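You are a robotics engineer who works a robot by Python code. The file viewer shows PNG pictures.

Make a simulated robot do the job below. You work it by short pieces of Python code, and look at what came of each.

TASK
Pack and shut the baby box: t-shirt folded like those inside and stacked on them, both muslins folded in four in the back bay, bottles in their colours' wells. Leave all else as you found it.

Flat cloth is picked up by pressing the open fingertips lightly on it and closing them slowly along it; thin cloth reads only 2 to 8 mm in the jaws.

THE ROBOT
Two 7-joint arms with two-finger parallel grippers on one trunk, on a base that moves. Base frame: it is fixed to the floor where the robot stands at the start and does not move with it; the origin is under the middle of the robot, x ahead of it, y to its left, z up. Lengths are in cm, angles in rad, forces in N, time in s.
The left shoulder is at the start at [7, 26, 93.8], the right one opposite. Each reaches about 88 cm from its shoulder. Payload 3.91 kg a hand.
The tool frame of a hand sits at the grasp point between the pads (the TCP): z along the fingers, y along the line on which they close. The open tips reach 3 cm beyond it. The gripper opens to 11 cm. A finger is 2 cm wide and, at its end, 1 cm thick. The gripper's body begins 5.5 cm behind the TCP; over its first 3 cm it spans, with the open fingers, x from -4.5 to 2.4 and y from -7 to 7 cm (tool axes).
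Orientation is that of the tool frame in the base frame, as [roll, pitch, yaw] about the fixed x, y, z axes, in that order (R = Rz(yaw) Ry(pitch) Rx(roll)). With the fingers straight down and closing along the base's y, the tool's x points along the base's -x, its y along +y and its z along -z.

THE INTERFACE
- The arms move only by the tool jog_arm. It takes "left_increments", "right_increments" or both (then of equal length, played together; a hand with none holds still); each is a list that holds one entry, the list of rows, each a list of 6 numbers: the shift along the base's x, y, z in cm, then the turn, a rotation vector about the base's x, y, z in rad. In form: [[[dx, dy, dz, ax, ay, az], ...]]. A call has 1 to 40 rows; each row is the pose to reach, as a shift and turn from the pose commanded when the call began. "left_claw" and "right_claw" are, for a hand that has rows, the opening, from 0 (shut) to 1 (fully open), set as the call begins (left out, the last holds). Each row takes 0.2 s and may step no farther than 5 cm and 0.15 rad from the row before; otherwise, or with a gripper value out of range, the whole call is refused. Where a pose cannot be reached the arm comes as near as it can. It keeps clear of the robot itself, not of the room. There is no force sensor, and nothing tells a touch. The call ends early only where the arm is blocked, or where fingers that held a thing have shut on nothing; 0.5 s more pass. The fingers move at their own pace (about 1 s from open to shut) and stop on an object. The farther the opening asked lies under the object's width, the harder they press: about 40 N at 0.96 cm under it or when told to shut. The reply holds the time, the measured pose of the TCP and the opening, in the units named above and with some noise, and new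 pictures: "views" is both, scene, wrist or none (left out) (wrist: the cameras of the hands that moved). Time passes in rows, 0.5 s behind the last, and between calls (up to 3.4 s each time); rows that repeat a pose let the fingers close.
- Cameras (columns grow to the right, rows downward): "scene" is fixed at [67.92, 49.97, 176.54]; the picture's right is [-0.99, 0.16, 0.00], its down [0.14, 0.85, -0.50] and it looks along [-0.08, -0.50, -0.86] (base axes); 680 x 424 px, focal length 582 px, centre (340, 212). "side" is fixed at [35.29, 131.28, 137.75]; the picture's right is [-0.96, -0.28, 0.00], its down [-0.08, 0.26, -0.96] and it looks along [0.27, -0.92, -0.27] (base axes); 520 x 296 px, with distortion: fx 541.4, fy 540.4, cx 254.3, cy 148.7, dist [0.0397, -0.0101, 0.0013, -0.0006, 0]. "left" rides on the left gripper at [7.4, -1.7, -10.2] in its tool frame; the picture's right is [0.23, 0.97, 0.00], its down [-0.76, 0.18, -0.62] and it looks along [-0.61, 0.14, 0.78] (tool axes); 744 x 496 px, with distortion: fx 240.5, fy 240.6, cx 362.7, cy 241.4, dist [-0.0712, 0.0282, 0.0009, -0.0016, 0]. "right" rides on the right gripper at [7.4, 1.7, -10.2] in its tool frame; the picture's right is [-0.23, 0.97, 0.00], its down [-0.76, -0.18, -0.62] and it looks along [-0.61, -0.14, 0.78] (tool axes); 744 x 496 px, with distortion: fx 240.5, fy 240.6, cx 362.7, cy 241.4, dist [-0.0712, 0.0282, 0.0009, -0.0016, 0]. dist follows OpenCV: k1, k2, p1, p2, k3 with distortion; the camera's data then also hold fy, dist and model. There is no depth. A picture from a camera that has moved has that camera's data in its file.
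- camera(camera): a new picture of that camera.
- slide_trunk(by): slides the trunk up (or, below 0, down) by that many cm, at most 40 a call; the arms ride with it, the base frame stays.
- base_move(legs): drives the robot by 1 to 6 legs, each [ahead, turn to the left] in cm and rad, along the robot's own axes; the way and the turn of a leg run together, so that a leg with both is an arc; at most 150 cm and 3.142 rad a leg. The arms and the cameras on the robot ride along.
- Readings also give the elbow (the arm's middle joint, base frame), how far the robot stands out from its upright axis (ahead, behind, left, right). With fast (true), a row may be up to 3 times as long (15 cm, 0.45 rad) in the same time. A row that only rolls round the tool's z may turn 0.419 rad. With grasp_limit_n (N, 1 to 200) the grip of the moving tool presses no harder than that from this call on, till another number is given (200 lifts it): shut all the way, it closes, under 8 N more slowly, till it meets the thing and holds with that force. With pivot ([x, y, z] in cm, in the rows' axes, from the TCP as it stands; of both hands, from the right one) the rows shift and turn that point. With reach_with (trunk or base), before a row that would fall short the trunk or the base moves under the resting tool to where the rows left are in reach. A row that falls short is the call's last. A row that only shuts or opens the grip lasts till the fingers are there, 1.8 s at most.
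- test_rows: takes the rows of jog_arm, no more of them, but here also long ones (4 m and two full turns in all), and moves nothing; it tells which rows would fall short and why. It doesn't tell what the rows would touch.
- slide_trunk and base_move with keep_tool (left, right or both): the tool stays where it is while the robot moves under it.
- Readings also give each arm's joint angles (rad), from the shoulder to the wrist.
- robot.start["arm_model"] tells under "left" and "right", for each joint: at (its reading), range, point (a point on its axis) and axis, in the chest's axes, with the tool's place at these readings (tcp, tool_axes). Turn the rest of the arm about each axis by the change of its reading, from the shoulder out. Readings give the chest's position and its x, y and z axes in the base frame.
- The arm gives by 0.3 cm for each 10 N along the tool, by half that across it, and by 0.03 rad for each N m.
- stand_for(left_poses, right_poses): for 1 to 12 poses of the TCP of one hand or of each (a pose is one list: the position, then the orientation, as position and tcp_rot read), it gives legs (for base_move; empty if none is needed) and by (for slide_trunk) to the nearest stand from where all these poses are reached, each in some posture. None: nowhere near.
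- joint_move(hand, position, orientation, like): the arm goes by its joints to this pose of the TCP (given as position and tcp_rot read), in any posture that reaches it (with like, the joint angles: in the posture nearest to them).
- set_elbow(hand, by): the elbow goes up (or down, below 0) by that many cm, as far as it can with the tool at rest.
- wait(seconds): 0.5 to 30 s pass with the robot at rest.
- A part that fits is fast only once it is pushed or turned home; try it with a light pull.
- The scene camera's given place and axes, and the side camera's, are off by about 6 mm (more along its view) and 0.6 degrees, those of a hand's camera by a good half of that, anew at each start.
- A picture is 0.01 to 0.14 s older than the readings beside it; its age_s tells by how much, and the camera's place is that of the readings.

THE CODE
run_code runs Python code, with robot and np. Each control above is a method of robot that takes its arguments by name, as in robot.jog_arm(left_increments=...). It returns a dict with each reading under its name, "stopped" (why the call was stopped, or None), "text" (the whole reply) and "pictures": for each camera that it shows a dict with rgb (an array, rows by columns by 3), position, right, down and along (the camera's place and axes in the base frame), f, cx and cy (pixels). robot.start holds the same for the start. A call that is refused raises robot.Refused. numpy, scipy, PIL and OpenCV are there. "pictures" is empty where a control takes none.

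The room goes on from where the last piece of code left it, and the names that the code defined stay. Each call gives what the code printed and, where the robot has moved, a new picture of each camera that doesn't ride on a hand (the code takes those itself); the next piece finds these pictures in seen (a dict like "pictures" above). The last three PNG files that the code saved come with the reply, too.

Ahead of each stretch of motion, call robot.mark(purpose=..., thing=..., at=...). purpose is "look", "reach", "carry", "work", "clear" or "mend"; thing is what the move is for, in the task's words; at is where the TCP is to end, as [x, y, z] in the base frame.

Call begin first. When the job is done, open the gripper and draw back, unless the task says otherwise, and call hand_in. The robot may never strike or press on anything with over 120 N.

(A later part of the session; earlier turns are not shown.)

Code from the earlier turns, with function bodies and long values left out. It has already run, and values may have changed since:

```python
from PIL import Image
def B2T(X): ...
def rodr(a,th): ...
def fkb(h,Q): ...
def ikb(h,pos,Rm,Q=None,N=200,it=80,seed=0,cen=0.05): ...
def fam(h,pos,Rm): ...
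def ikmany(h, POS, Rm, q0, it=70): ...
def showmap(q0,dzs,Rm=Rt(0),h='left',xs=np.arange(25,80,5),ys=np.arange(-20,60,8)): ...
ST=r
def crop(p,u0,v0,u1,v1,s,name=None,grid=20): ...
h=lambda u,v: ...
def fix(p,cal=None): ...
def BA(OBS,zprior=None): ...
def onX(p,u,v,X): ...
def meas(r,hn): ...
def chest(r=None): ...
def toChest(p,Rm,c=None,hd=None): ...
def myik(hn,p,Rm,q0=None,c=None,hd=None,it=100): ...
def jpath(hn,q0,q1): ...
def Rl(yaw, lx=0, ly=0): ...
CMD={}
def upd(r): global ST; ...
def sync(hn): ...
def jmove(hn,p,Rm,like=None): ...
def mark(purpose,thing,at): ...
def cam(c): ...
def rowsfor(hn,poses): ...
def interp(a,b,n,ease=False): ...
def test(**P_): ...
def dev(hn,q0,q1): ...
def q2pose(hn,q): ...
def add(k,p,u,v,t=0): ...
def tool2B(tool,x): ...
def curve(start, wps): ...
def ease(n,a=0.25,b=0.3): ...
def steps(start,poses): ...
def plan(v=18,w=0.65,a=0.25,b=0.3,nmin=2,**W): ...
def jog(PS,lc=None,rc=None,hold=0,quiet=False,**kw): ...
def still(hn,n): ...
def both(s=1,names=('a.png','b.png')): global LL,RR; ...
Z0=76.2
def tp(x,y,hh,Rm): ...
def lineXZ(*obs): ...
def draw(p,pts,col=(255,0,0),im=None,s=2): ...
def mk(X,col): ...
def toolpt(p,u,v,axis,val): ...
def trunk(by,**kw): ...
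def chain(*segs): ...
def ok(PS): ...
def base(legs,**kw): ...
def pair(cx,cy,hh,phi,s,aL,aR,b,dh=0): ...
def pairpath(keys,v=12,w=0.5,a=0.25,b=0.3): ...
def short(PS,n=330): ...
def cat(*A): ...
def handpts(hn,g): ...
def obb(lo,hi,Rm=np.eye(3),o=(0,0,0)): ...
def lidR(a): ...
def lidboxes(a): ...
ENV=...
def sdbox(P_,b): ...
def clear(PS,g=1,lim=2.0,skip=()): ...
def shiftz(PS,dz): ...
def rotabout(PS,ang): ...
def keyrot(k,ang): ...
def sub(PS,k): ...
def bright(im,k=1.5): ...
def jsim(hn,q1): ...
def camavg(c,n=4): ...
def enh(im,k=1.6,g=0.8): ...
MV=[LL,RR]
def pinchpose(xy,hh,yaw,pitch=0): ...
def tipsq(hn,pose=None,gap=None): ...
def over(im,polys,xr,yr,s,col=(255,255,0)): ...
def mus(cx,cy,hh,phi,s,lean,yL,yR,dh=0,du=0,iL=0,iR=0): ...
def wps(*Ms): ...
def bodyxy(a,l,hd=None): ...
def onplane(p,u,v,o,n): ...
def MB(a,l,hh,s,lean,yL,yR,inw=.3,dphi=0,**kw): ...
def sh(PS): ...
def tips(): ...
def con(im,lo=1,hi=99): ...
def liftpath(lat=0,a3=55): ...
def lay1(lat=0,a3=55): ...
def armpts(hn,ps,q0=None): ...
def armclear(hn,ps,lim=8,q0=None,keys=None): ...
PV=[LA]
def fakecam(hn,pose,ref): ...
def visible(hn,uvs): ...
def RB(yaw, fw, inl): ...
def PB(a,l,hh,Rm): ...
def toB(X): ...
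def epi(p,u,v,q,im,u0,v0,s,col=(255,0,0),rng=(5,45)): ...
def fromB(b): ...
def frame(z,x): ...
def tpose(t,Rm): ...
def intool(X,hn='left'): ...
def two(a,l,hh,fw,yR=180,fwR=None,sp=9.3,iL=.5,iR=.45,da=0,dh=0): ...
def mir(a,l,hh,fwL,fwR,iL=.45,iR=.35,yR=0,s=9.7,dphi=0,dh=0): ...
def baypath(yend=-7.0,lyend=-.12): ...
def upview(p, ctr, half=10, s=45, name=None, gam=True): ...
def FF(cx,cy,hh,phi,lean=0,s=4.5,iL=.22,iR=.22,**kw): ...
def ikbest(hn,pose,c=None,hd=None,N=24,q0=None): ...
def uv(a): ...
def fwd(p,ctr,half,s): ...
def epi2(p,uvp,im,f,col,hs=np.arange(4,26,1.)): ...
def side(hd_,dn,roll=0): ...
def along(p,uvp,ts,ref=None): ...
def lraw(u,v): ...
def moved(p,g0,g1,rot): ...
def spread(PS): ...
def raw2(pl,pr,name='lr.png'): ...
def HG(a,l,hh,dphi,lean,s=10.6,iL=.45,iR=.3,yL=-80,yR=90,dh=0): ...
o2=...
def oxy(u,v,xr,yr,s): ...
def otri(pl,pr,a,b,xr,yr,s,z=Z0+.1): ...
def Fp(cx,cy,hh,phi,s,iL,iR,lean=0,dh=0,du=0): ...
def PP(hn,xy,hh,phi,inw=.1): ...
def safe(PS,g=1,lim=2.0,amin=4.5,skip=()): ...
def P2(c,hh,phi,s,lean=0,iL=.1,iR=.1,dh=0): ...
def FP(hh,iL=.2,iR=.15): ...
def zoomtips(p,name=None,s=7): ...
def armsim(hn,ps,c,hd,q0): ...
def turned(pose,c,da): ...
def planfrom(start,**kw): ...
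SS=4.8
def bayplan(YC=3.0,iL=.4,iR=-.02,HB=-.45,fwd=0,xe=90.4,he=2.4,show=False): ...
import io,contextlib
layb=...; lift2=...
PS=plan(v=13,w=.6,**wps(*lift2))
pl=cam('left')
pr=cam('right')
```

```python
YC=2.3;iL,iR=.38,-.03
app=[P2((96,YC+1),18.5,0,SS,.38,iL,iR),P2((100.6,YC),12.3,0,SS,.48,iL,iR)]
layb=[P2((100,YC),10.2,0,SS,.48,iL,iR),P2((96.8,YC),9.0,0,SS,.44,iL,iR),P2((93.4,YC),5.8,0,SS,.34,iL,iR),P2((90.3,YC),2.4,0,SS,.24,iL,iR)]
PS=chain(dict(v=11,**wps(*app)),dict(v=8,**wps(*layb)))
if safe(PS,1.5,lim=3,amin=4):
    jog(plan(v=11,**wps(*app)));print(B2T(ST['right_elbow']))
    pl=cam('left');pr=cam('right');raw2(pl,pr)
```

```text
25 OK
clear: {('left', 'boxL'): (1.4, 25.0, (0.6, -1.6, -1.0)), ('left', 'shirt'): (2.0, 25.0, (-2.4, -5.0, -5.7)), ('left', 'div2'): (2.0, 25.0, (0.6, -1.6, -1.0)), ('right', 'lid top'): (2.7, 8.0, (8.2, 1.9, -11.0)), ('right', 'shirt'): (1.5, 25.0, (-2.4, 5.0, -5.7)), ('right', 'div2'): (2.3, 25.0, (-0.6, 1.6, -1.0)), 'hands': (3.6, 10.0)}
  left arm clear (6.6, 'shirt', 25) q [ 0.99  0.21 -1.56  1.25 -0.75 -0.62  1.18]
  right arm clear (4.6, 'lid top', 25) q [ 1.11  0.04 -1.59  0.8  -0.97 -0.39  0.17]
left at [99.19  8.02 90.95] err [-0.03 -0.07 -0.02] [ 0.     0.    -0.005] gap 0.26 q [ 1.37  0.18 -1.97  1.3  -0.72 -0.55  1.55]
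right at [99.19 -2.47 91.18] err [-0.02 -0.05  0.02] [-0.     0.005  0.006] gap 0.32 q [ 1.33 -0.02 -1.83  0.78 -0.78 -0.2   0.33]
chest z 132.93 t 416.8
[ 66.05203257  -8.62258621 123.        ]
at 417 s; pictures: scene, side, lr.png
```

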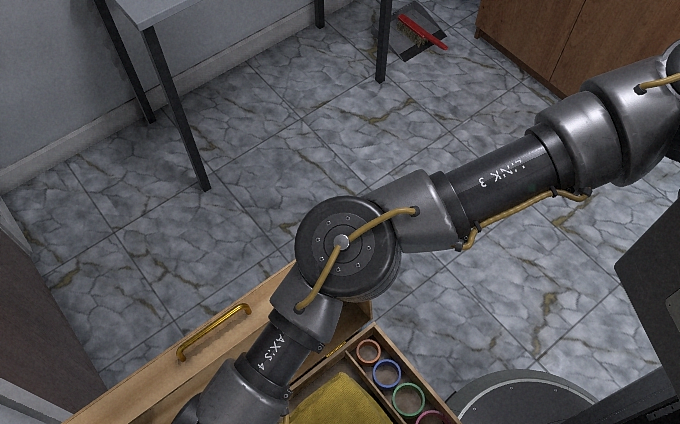

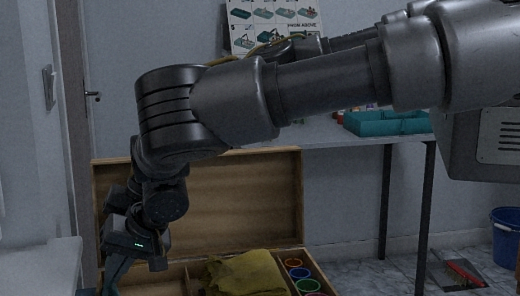

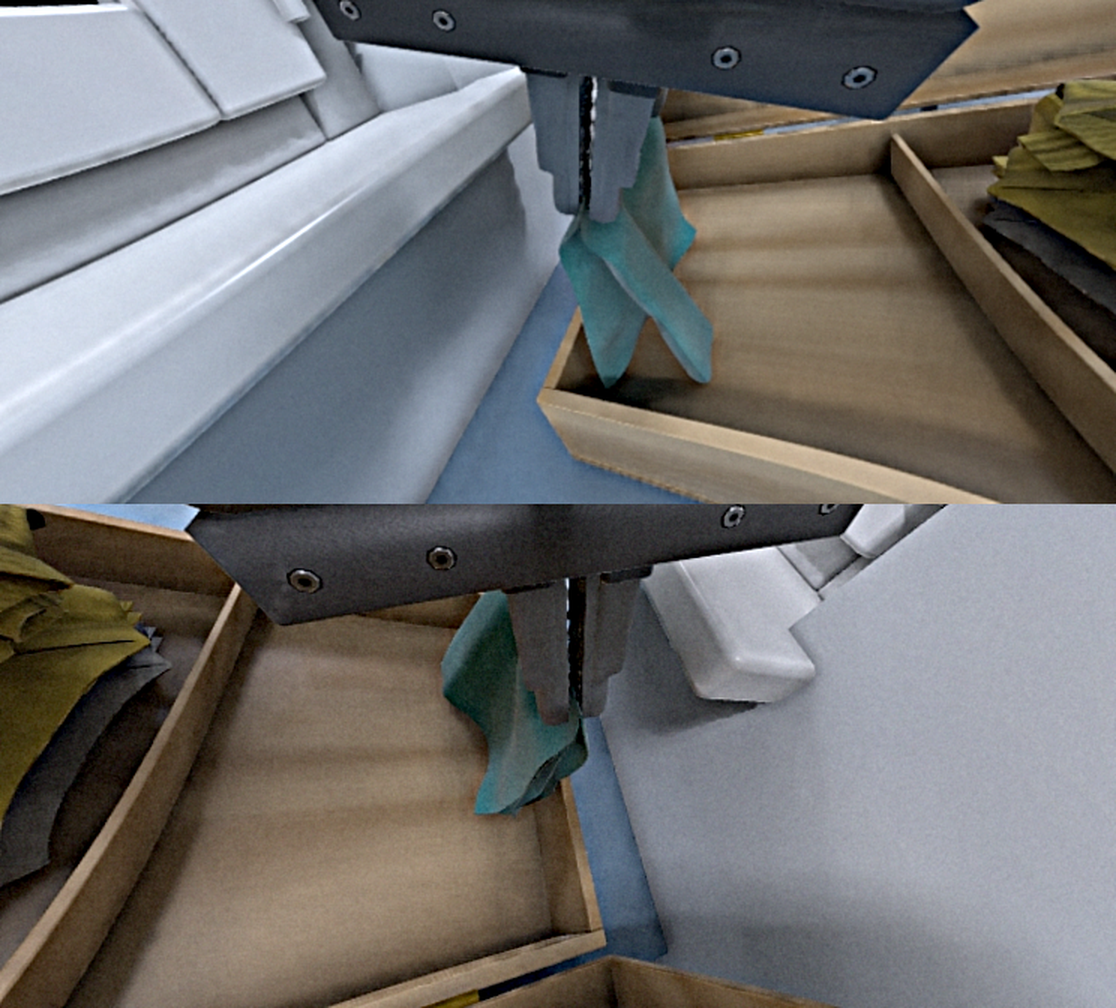

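```python
la=[P2((100,YC),10.0,0,SS,.48,iL,iR),P2((96.5,YC),9.0,0,SS,.44,iL,iR),P2((94.3,YC),7.3,0,SS,.38,iL,iR)]
jog(plan(v=7,**wps(*la)));print(B2T(ST['right_elbow']))
pl=cam('left');pr=cam('right');raw2(pl,pr)
```

```text
left at [93.11  8.06 86.05] err [-0.08 -0.08 -0.04] [ 0.001 -0.003  0.001] gap 0.26 q [ 1.29  0.16 -1.98  1.34 -0.68 -0.58  1.58]
right at [93.16 -2.4  86.26] err [-0.02  0.02 -0.02] [-0.    -0.001 -0.002] gap 0.32 q [ 1.26  0.06 -1.83  0.96 -0.83 -0.29  0.4 ]
chest z 132.91 t 419.3
[ 64.07095272 -11.4145967  120.5       ]
at 420 s; pictures: scene, side, lr.png
```

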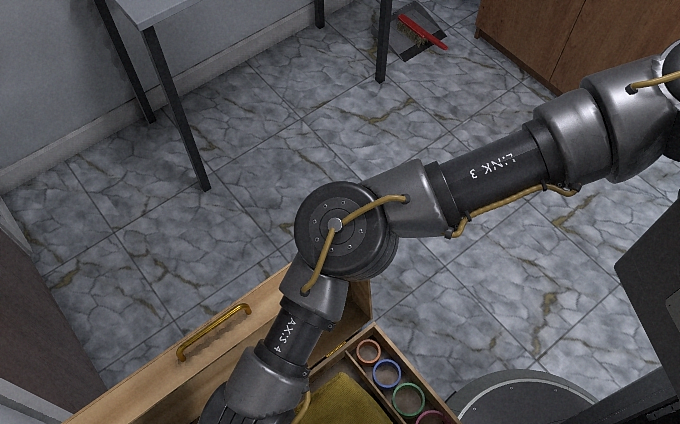

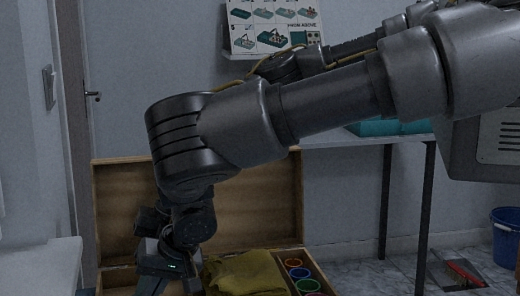

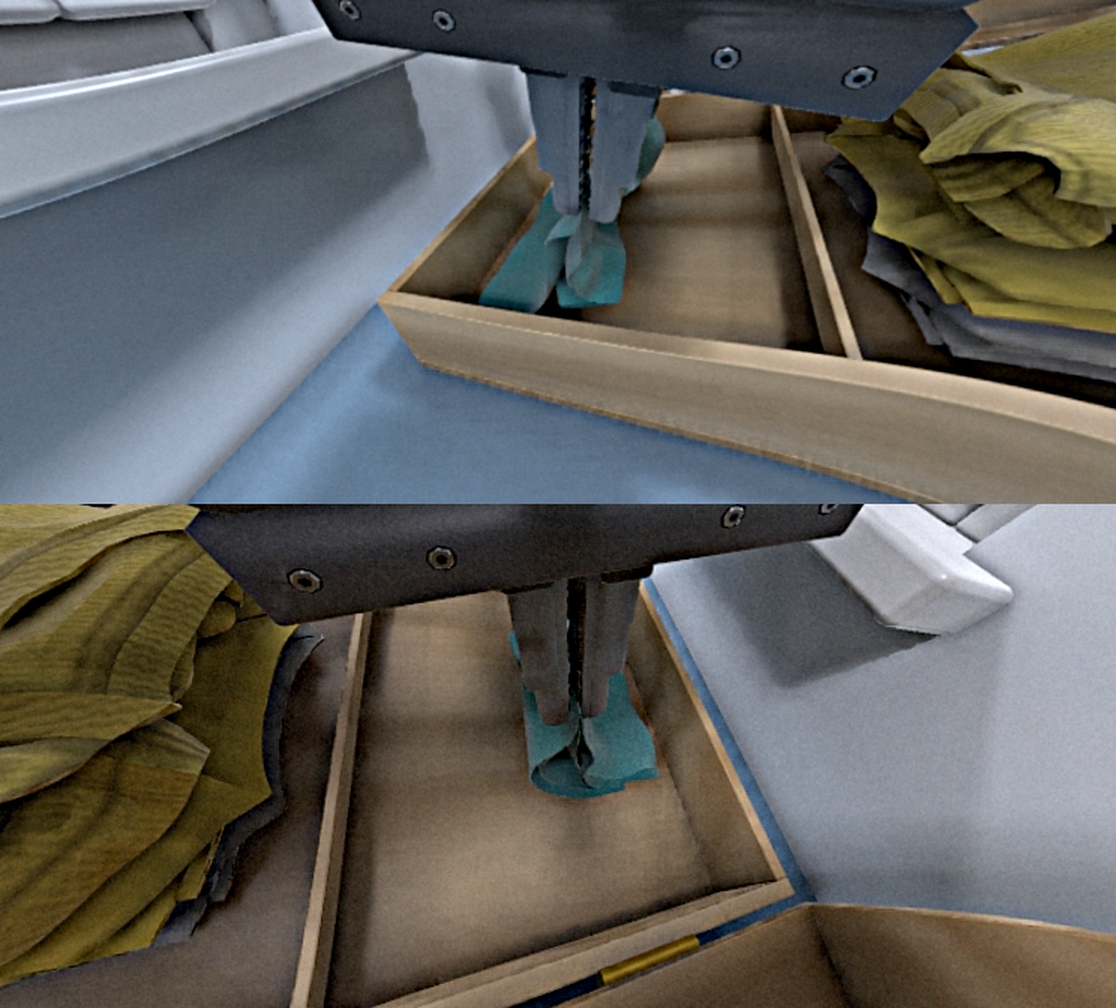

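```python
pl=camavg('left',8);pr=camavg('right',8)
a,bl=upview(pl,(97,7,79.5),6.5,50);b,br=upview(pr,(97,-2,79.5),6.5,50);Image.fromarray(np.hstack([a,b])).save('z.png')
print(B2T(np.array(pl['position'])))
```

```text
[88.35076003 18.04877759 91.46402142]
at 420 s; pictures: z.png
```

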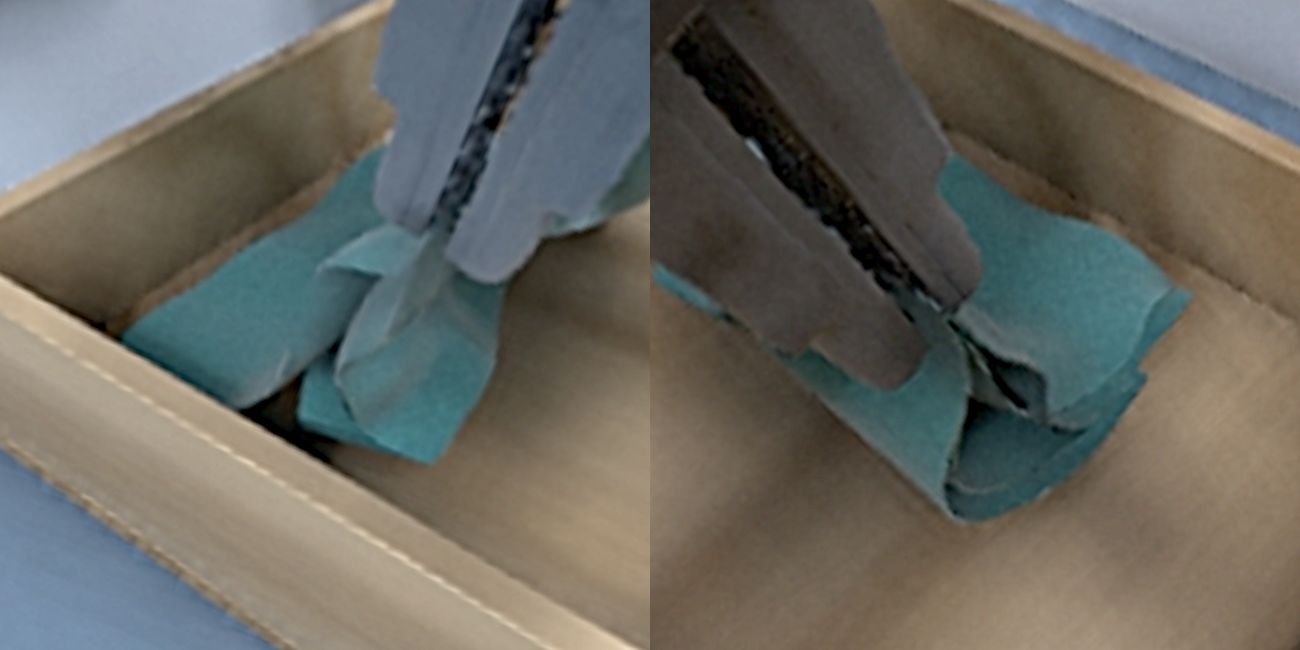

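```python
la=[P2((91,YC),6.3,0,SS,.27,iL,iR),P2((89.2,YC),2.8,0,SS,.17,iL,iR)]
PS=plan(v=6,**wps(*la))
if safe(PS,1.5,lim=3,amin=3.5):
    jog(PS);print(B2T(ST['right_elbow']))
    pl=camavg('left',5);pr=camavg('right',5)
    a,bl=upview(pl,(94,7,78),8,42);b,br=upview(pr,(94,-2,78),8,42);Image.fromarray(np.hstack([a,b])).save('z.png');raw2(pl,pr)
```

```text
9 OK
clear: {('left', 'boxL'): (1.6, 9.0, (0.6, -1.6, -1.0)), ('left', 'div2'): (1.4, 9.0, (0.6, -1.2, 1.0)), ('left', 'shirt'): (1.9, 9.0, (-0.6, -2.0, -4.0)), ('right', 'div2'): (1.5, 9.0, (-0.6, 1.2, 1.0)), ('right', 'shirt'): (1.7, 9.0, (-0.6, 2.0, -4.0)), 'hands': (3.8, 1.0)}
  left arm clear (7.2, 'shirt', 9) q [ 1.08  0.2  -1.72  1.27 -0.74 -0.48  1.32]
  right arm clear (6.0, 'lid top', 9) q [ 1.16  0.   -1.71  0.77 -1.02 -0.26  0.27]
left at [88.72  8.11 81.75] err [ 0.03 -0.09  0.  ] [ 0.003  0.    -0.003] gap 0.26 q [ 1.21  0.15 -1.98  1.28 -0.64 -0.37  1.5 ]
right at [88.67 -2.45 81.92] err [-0.02 -0.04 -0.04] [ 0.006 -0.001 -0.001] gap 0.32 q [ 1.21 -0.   -1.87  0.82 -0.96 -0.15  0.39]
chest z 132.89 t 422.0
[ 64.4317497   -8.87691557 118.8       ]
at 422 s; pictures: scene, side, z.png, lr.png
```

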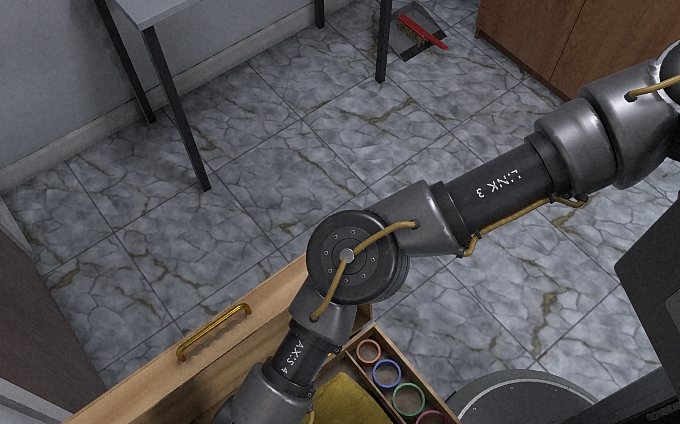

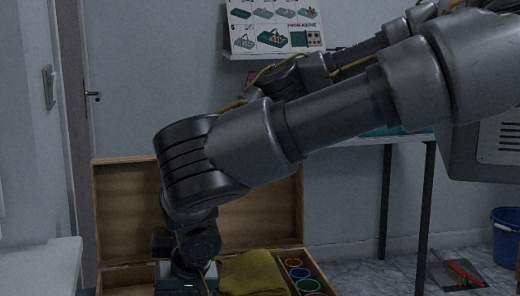

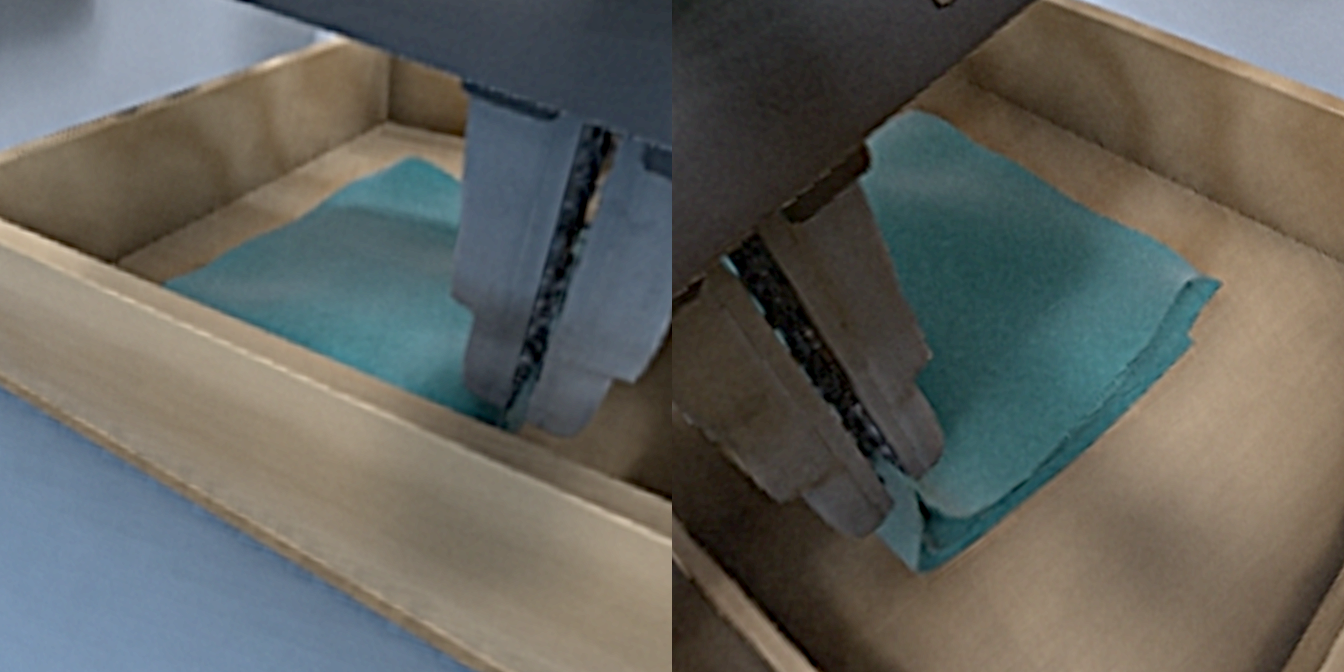

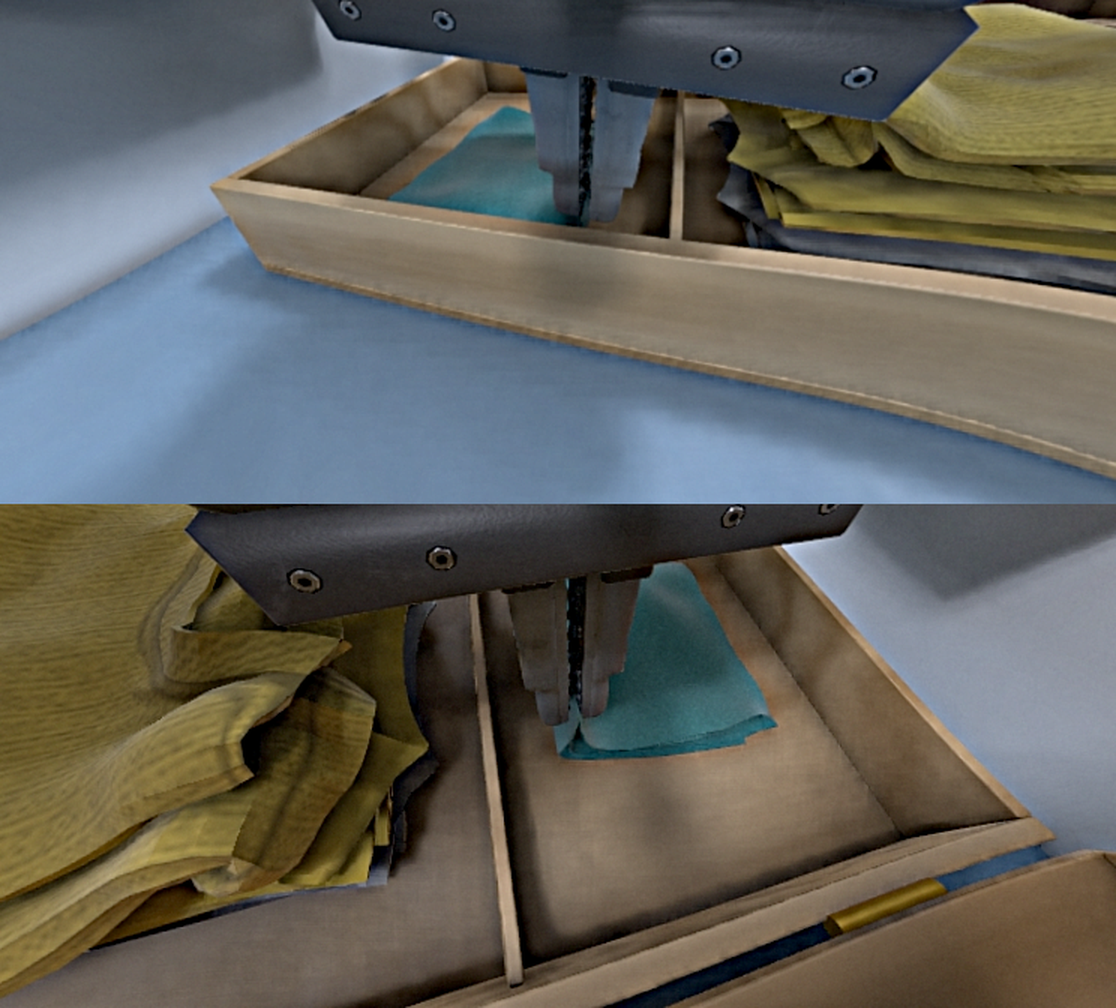

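```python
ups=[P2((88.9,YC),7,0,SS,.17,iL,iR),P2((91,YC+3),14,0,SS+1.5,.12,.3,.0)]
PS=plan(v=10,**wps(*ups))
if safe(PS,1.8,lim=3,amin=3.5):
    mark('clear','teal muslin',ups[-1]['right'][0])
    jog({h_:[CMD[h_]] for h_ in CMD},lc=1.8,rc=1.8,quiet=True)
    jog(PS);print(B2T(ST['right_elbow']))
    pl=camavg('left',6);pr=camavg('right',6)
    a,bl=upview(pl,(94,3,77.3),10,34);b,br=upview(pr,(94,2,77.3),10,34);Image.fromarray(np.hstack([a,b])).save('z.png');o2(pl,pr,(82,106),(-12,13),22,z=77.2)
```

```text
9 OK
clear: {('left', 'boxL'): (2.0, 1.0, (0.6, 1.4, 1.0)), ('left', 'div2'): (1.4, 1.0, (0.6, -1.4, 1.0)), ('left', 'shirt'): (2.0, 2.0, (-0.6, -1.8, -1.0)), ('right', 'div2'): (1.6, 1.0, (-0.6, 1.4, 1.0)), ('right', 'shirt'): (1.9, 1.0, (-0.6, 2.2, -4.0)), 'hands': (4.1, 1.0)}
  left arm clear (7.7, 'shirt', 1) q [ 1.33  0.32 -1.7   1.54 -1.06 -0.36  1.59]
  right arm clear (6.9, 'lid top', 1) q [ 1.38 -0.02 -1.73  0.89 -1.22 -0.1   0.46]
left at [90.58 12.48 93.07] err [-0.06  0.    0.02] [-0.004 -0.002 -0.002] gap 1.76 q [ 1.43  0.3  -1.88  1.57 -0.93 -0.29  1.67]
right at [90.56 -1.04 93.19] err [-0.09 -0.04  0.01] [ 0.005 -0.003  0.001] gap 1.82 q [ 1.4  -0.   -1.76  0.92 -1.21 -0.08  0.48]
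chest z 132.82 t 425.3
[ 66.37055819  -9.70819269 125.7       ]
at 425 s; pictures: scene, side, z.png, o.png
```

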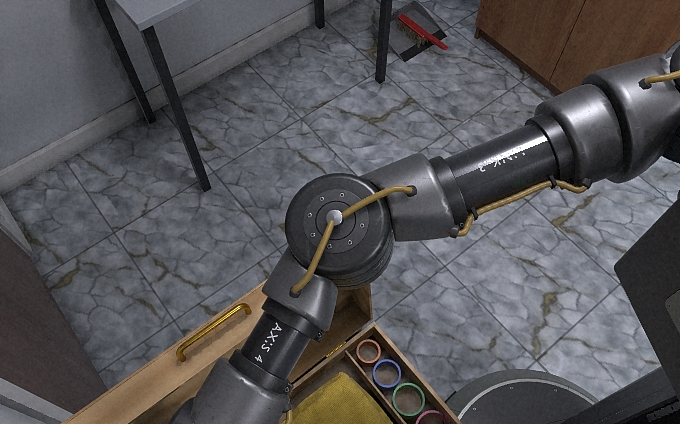

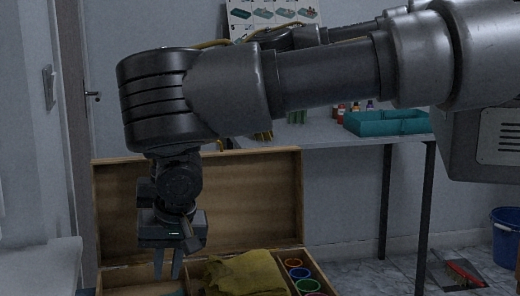

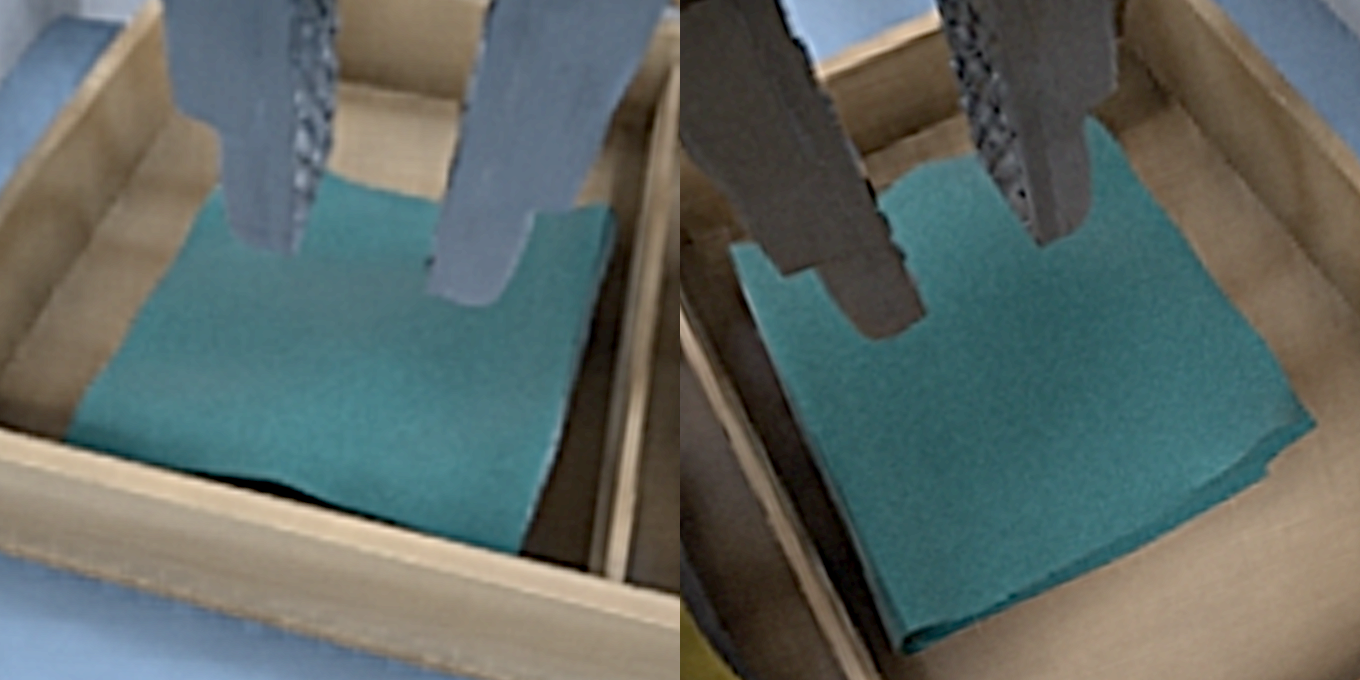

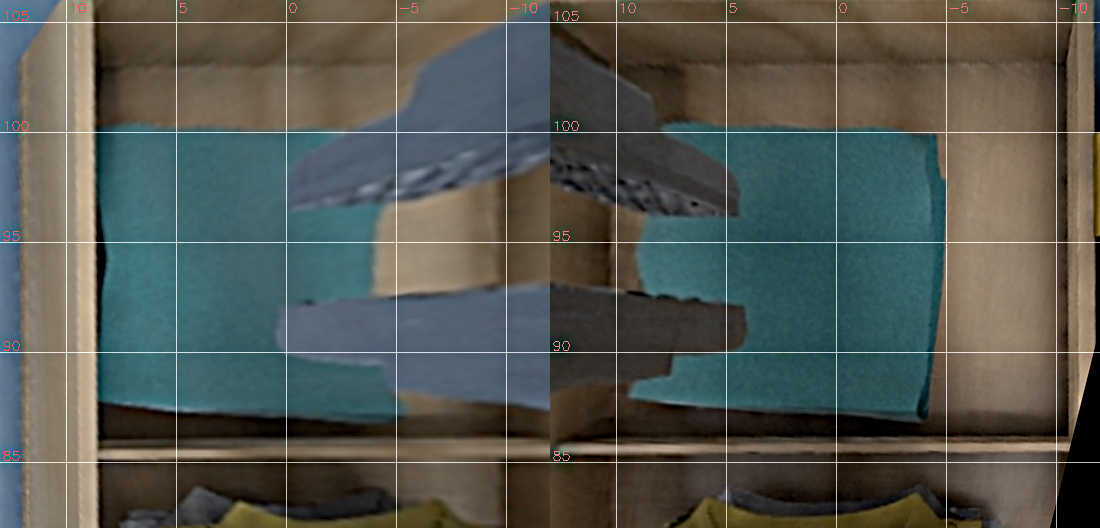

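```python
ENV['teal']=(np.array([87,-5,76.]),np.array([100.3,9,78.]),np.eye(3),np.zeros(3))
TV=dict(left=PB(55,10,17,RB(-40,.2,-.25)),right=PB(55,-9,17,RB(50,.15,.2)))
PS=plan(v=14,w=.7,**wps(TV));good=safe(PS,4,lim=3)
c0,hd0=chest();an=np.linspace(0,.68-hd0,14)
for h_ in PS:
    q=armsim(h_,PS[h_],c0,hd0,ST[h_+'_joint angles']);armsim(h_,[turned(TV[h_],c0,a) for a in an],c0,hd0+an,q)
clear({h_:[turned(TV[h_],c0,a) for a in an] for h_ in TV},4,lim=6)
print([(lambda P:(P[0]+3*P[1][:,2]).round(1))(turned(TV[h_],c0,an[-1])) for h_ in TV])
```

```text
11 OK
clear: {}
  left arm clear (12.6, 'wall', 11) q [ 1.38  0.43 -1.68  1.69 -1.09 -0.29  2.02]
  right arm clear (7.2, 'lid top', 11) q [ 1.37  0.36 -1.63  1.61 -1.2  -0.26  1.87]
  left clear (12.6, 'wall', 11, 5) err 0.00 margin 0.38 q [ 1.38  0.43 -1.68  1.69 -1.09 -0.29  2.02] elbow [ 91.4  46.9 125.8]
  left clear (12.6, 'wall', 1, 5) err 0.00 margin 0.38 q [ 1.38  0.43 -1.68  1.69 -1.09 -0.29  2.02] elbow [ 44.6  86.9 125.7]
  right clear (7.2, 'lid top', 11, 15) err 0.00 margin 0.22 q [ 1.37  0.36 -1.63  1.61 -1.2  -0.26  1.87] elbow [ 58.9 -21.4 125.3]
  right clear (7.2, 'lid top', 1, 15) err 0.00 margin 0.28 q [ 1.43  0.36 -1.74  1.62 -1.12 -0.22  1.9 ] elbow [ 93.   29.  127.2]
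clear: {('right', 'lid top'): (5.5, 1.0, (2.2, -5.0, -9.8))}
[array([73.1, 72.5, 93.2]), array([85. , 57.7, 93.2])]
at 425 s; pictures: scene, side
```

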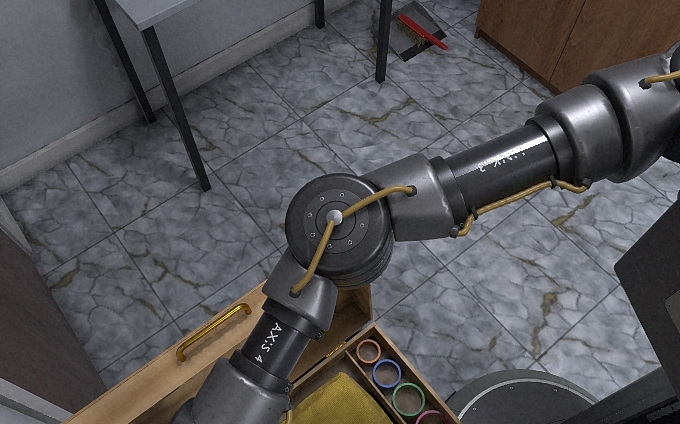

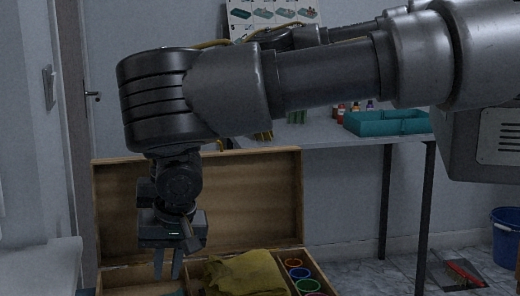

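```python
TV=dict(left=PB(60,9,17,RB(-45,.2,-.25)),right=PB(60,-7,18,RB(55,.15,.15)))
PS=plan(v=14,w=.7,**wps(TV));good=safe(PS,4,lim=3)
clear({h_:[turned(TV[h_],c0,a) for a in an] for h_ in TV},4,lim=6)
if good:
    mark('reach','purple muslin',turned(TV['right'],c0,an[-1])[0])
    jog(PS,lc=4.2,rc=4.2)
    pl=camavg('left',4);pr=camavg('right',4);BAY1=(pl,pr);o2(pl,pr,(82,106),(-12,13),22,z=77.2,name='b.png')
    base([[0,.68-hd0]]);HD=chest()[1]
    pl=camavg('left',8);pr=camavg('right',8);raw2(pl,pr);o2(pl,pr,(74,102),(57,85),21,z=Z0+1)
```

```text
10 OK
clear: {}
  left arm clear (10.5, 'wall', 10) q [ 1.4   0.35 -1.68  1.45 -1.06 -0.19  1.8 ]
  right arm clear (8.0, 'lid top', 8) q [ 1.41  0.22 -1.62  1.33 -1.24 -0.19  1.66]
clear: {('left', 'sill'): (5.0, 4.0, (-0.6, 2.4, 2.6)), ('right', 'lid top'): (5.7, 1.0, (2.2, -5.0, -7.7)), ('right', 'sill'): (5.4, 8.0, (-0.6, -2.4, 2.6))}
left at [94.32 12.84 96.  ] err [ 0.05 -0.02 -0.05] [-0.002  0.001 -0.001] gap 4.16 q [ 1.46  0.34 -1.81  1.46 -0.97 -0.14  1.85]
right at [86.86 -2.66 97.07] err [-0.   -0.01 -0.06] [-0.003 -0.001 -0.001] gap 4.22 q [ 1.39  0.23 -1.59  1.33 -1.26 -0.22  1.66]
chest z 132.89 t 427.8
left T[76.8 74.9 96.1] rot[-3.11  0.32 -2.77] gap 4.16
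right T[87.7 61.6 97.1] rot[-3.1   0.21 -0.99] gap 4.22
base T[36.3 30.1] hd 0.682 chest z 132.9 t 431.1 | stopped: None
qL [1.463, 0.337, -1.81, 1.468, -0.969, -0.138, 1.854] qR [1.389, 0.232, -1.59, 1.33, -1.262, -0.22, 1.656]
at 431 s; pictures: scene, side, b.png, lr.png, o.png
```

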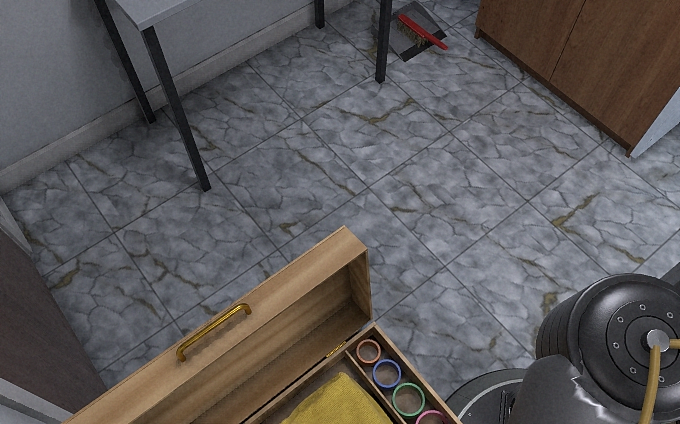

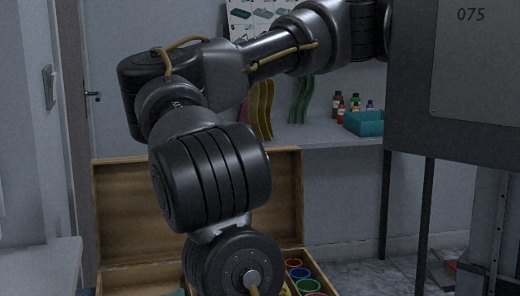

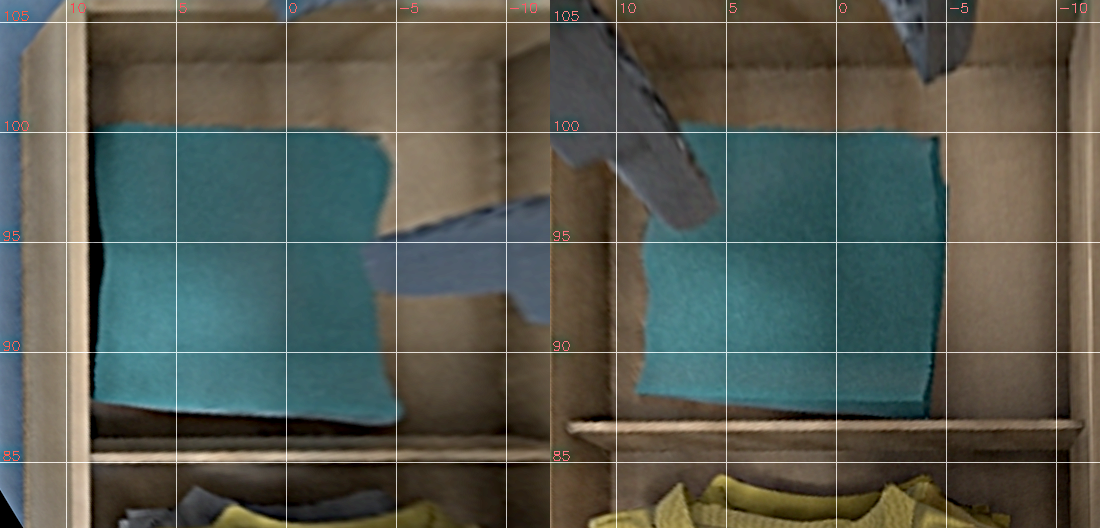

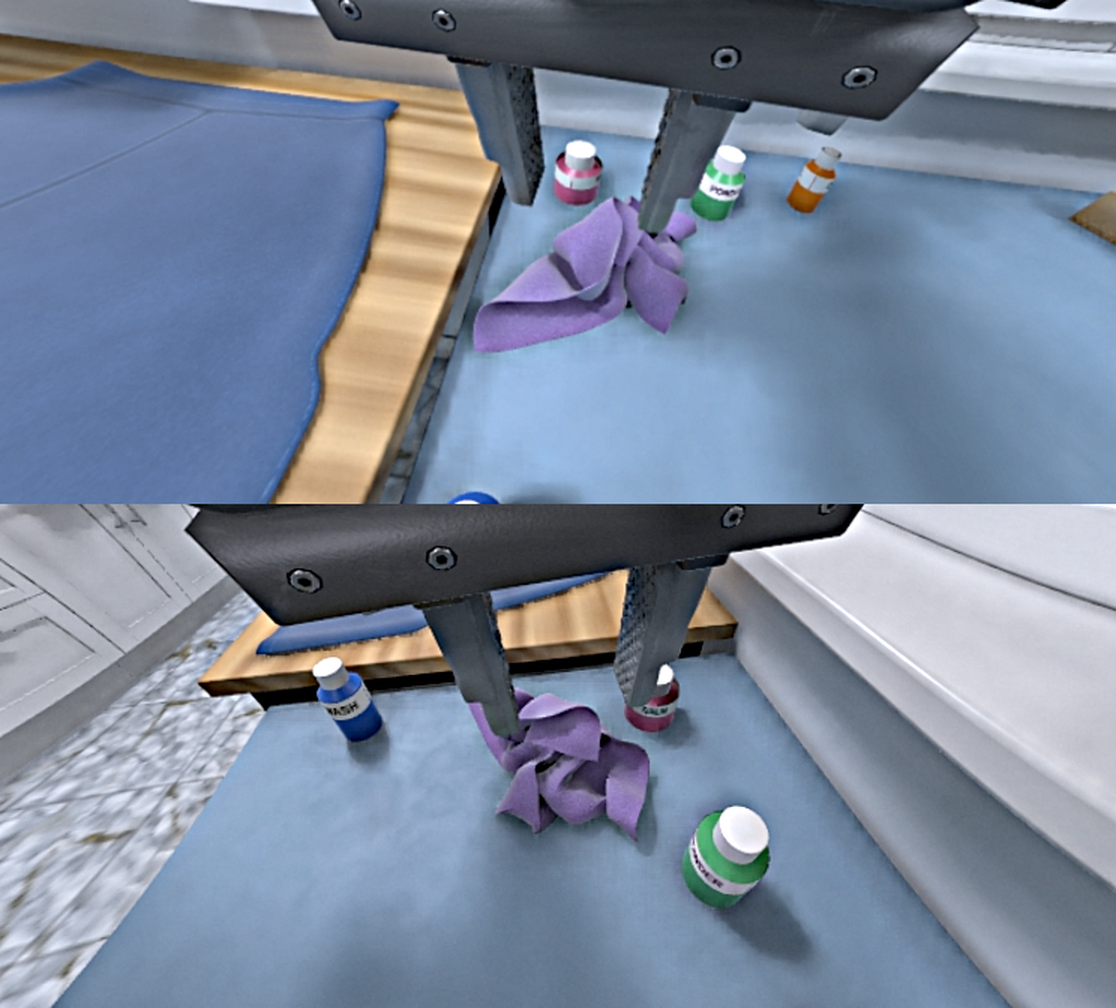

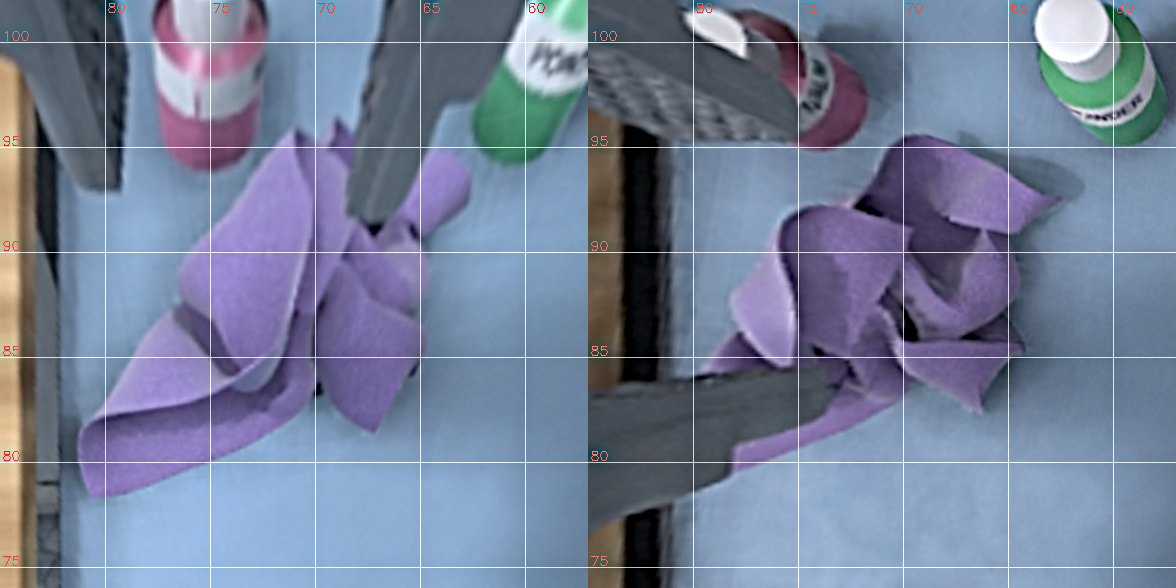

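```python
pl=camavg('left',12);pr=camavg('right',12);PU0=(pl,pr)
PC=np.array([86.5,71,78.])
a,bl=upview(pl,PC,12,42,'l.png');b,br=upview(pr,PC,11,46,'r.png')
print(type(PV),len(PV),type(MV),len(MV))
def desc(V):
    it=V.items() if isinstance(V,dict) else enumerate(V)
    for k,p in it:
        try: print(k,p.get('hand'),B2T(np.array(p['position'])).round(0))
        except Exception as e: print(k,type(p))
desc(PV);desc(MV)
```

```text
<class 'list'> 1 <class 'list'> 2
0 left [ 76.  69. 102.]
0 left [ 69.  74. 106.]
1 right [ 68.  38. 101.]
at 431 s; pictures: l.png, r.png
```

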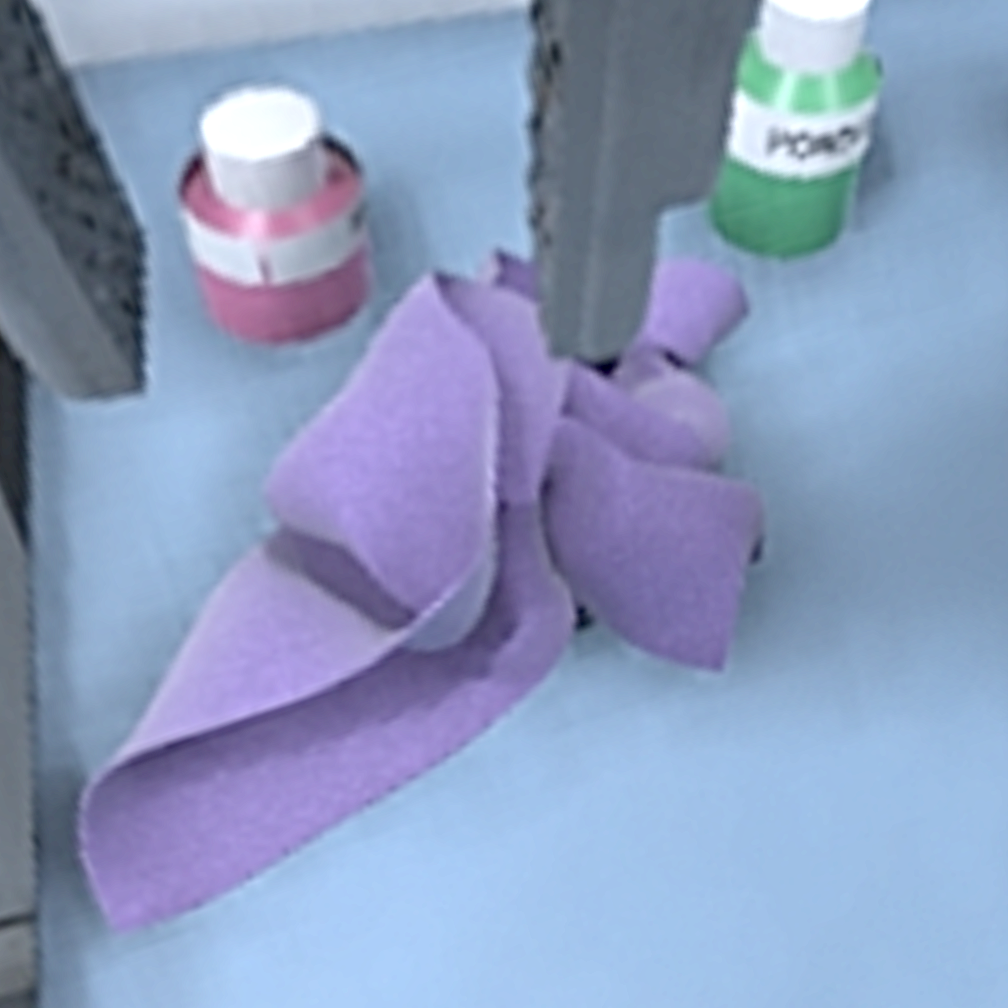

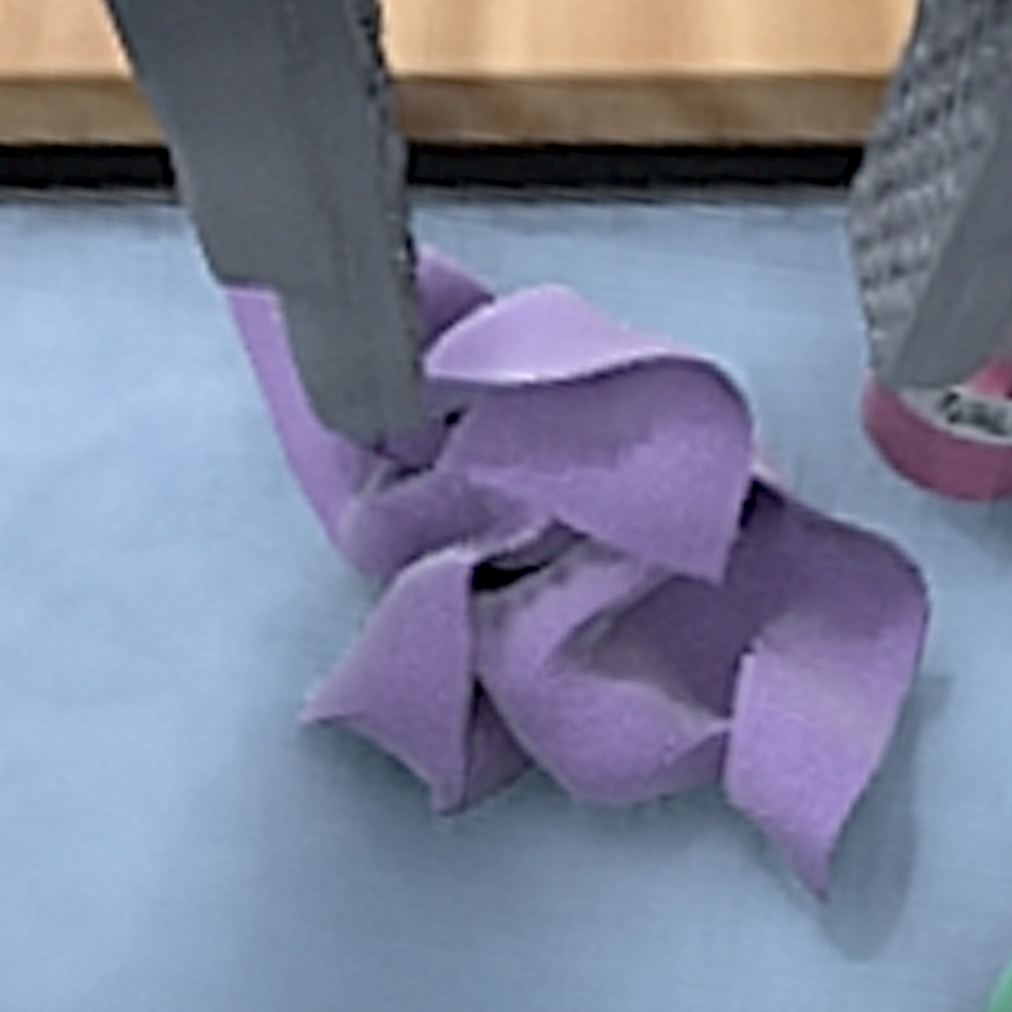

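```python
a,b0=upview(PV[0],PC,11,46,'l.png');b,b1=upview(MV[0],PC,11,46,'r.png')
a2,b2=upview(pl,(84.5,70,78),5,90,'z.png')
```

```text
at 431 s; pictures: l.png, r.png, z.png
```

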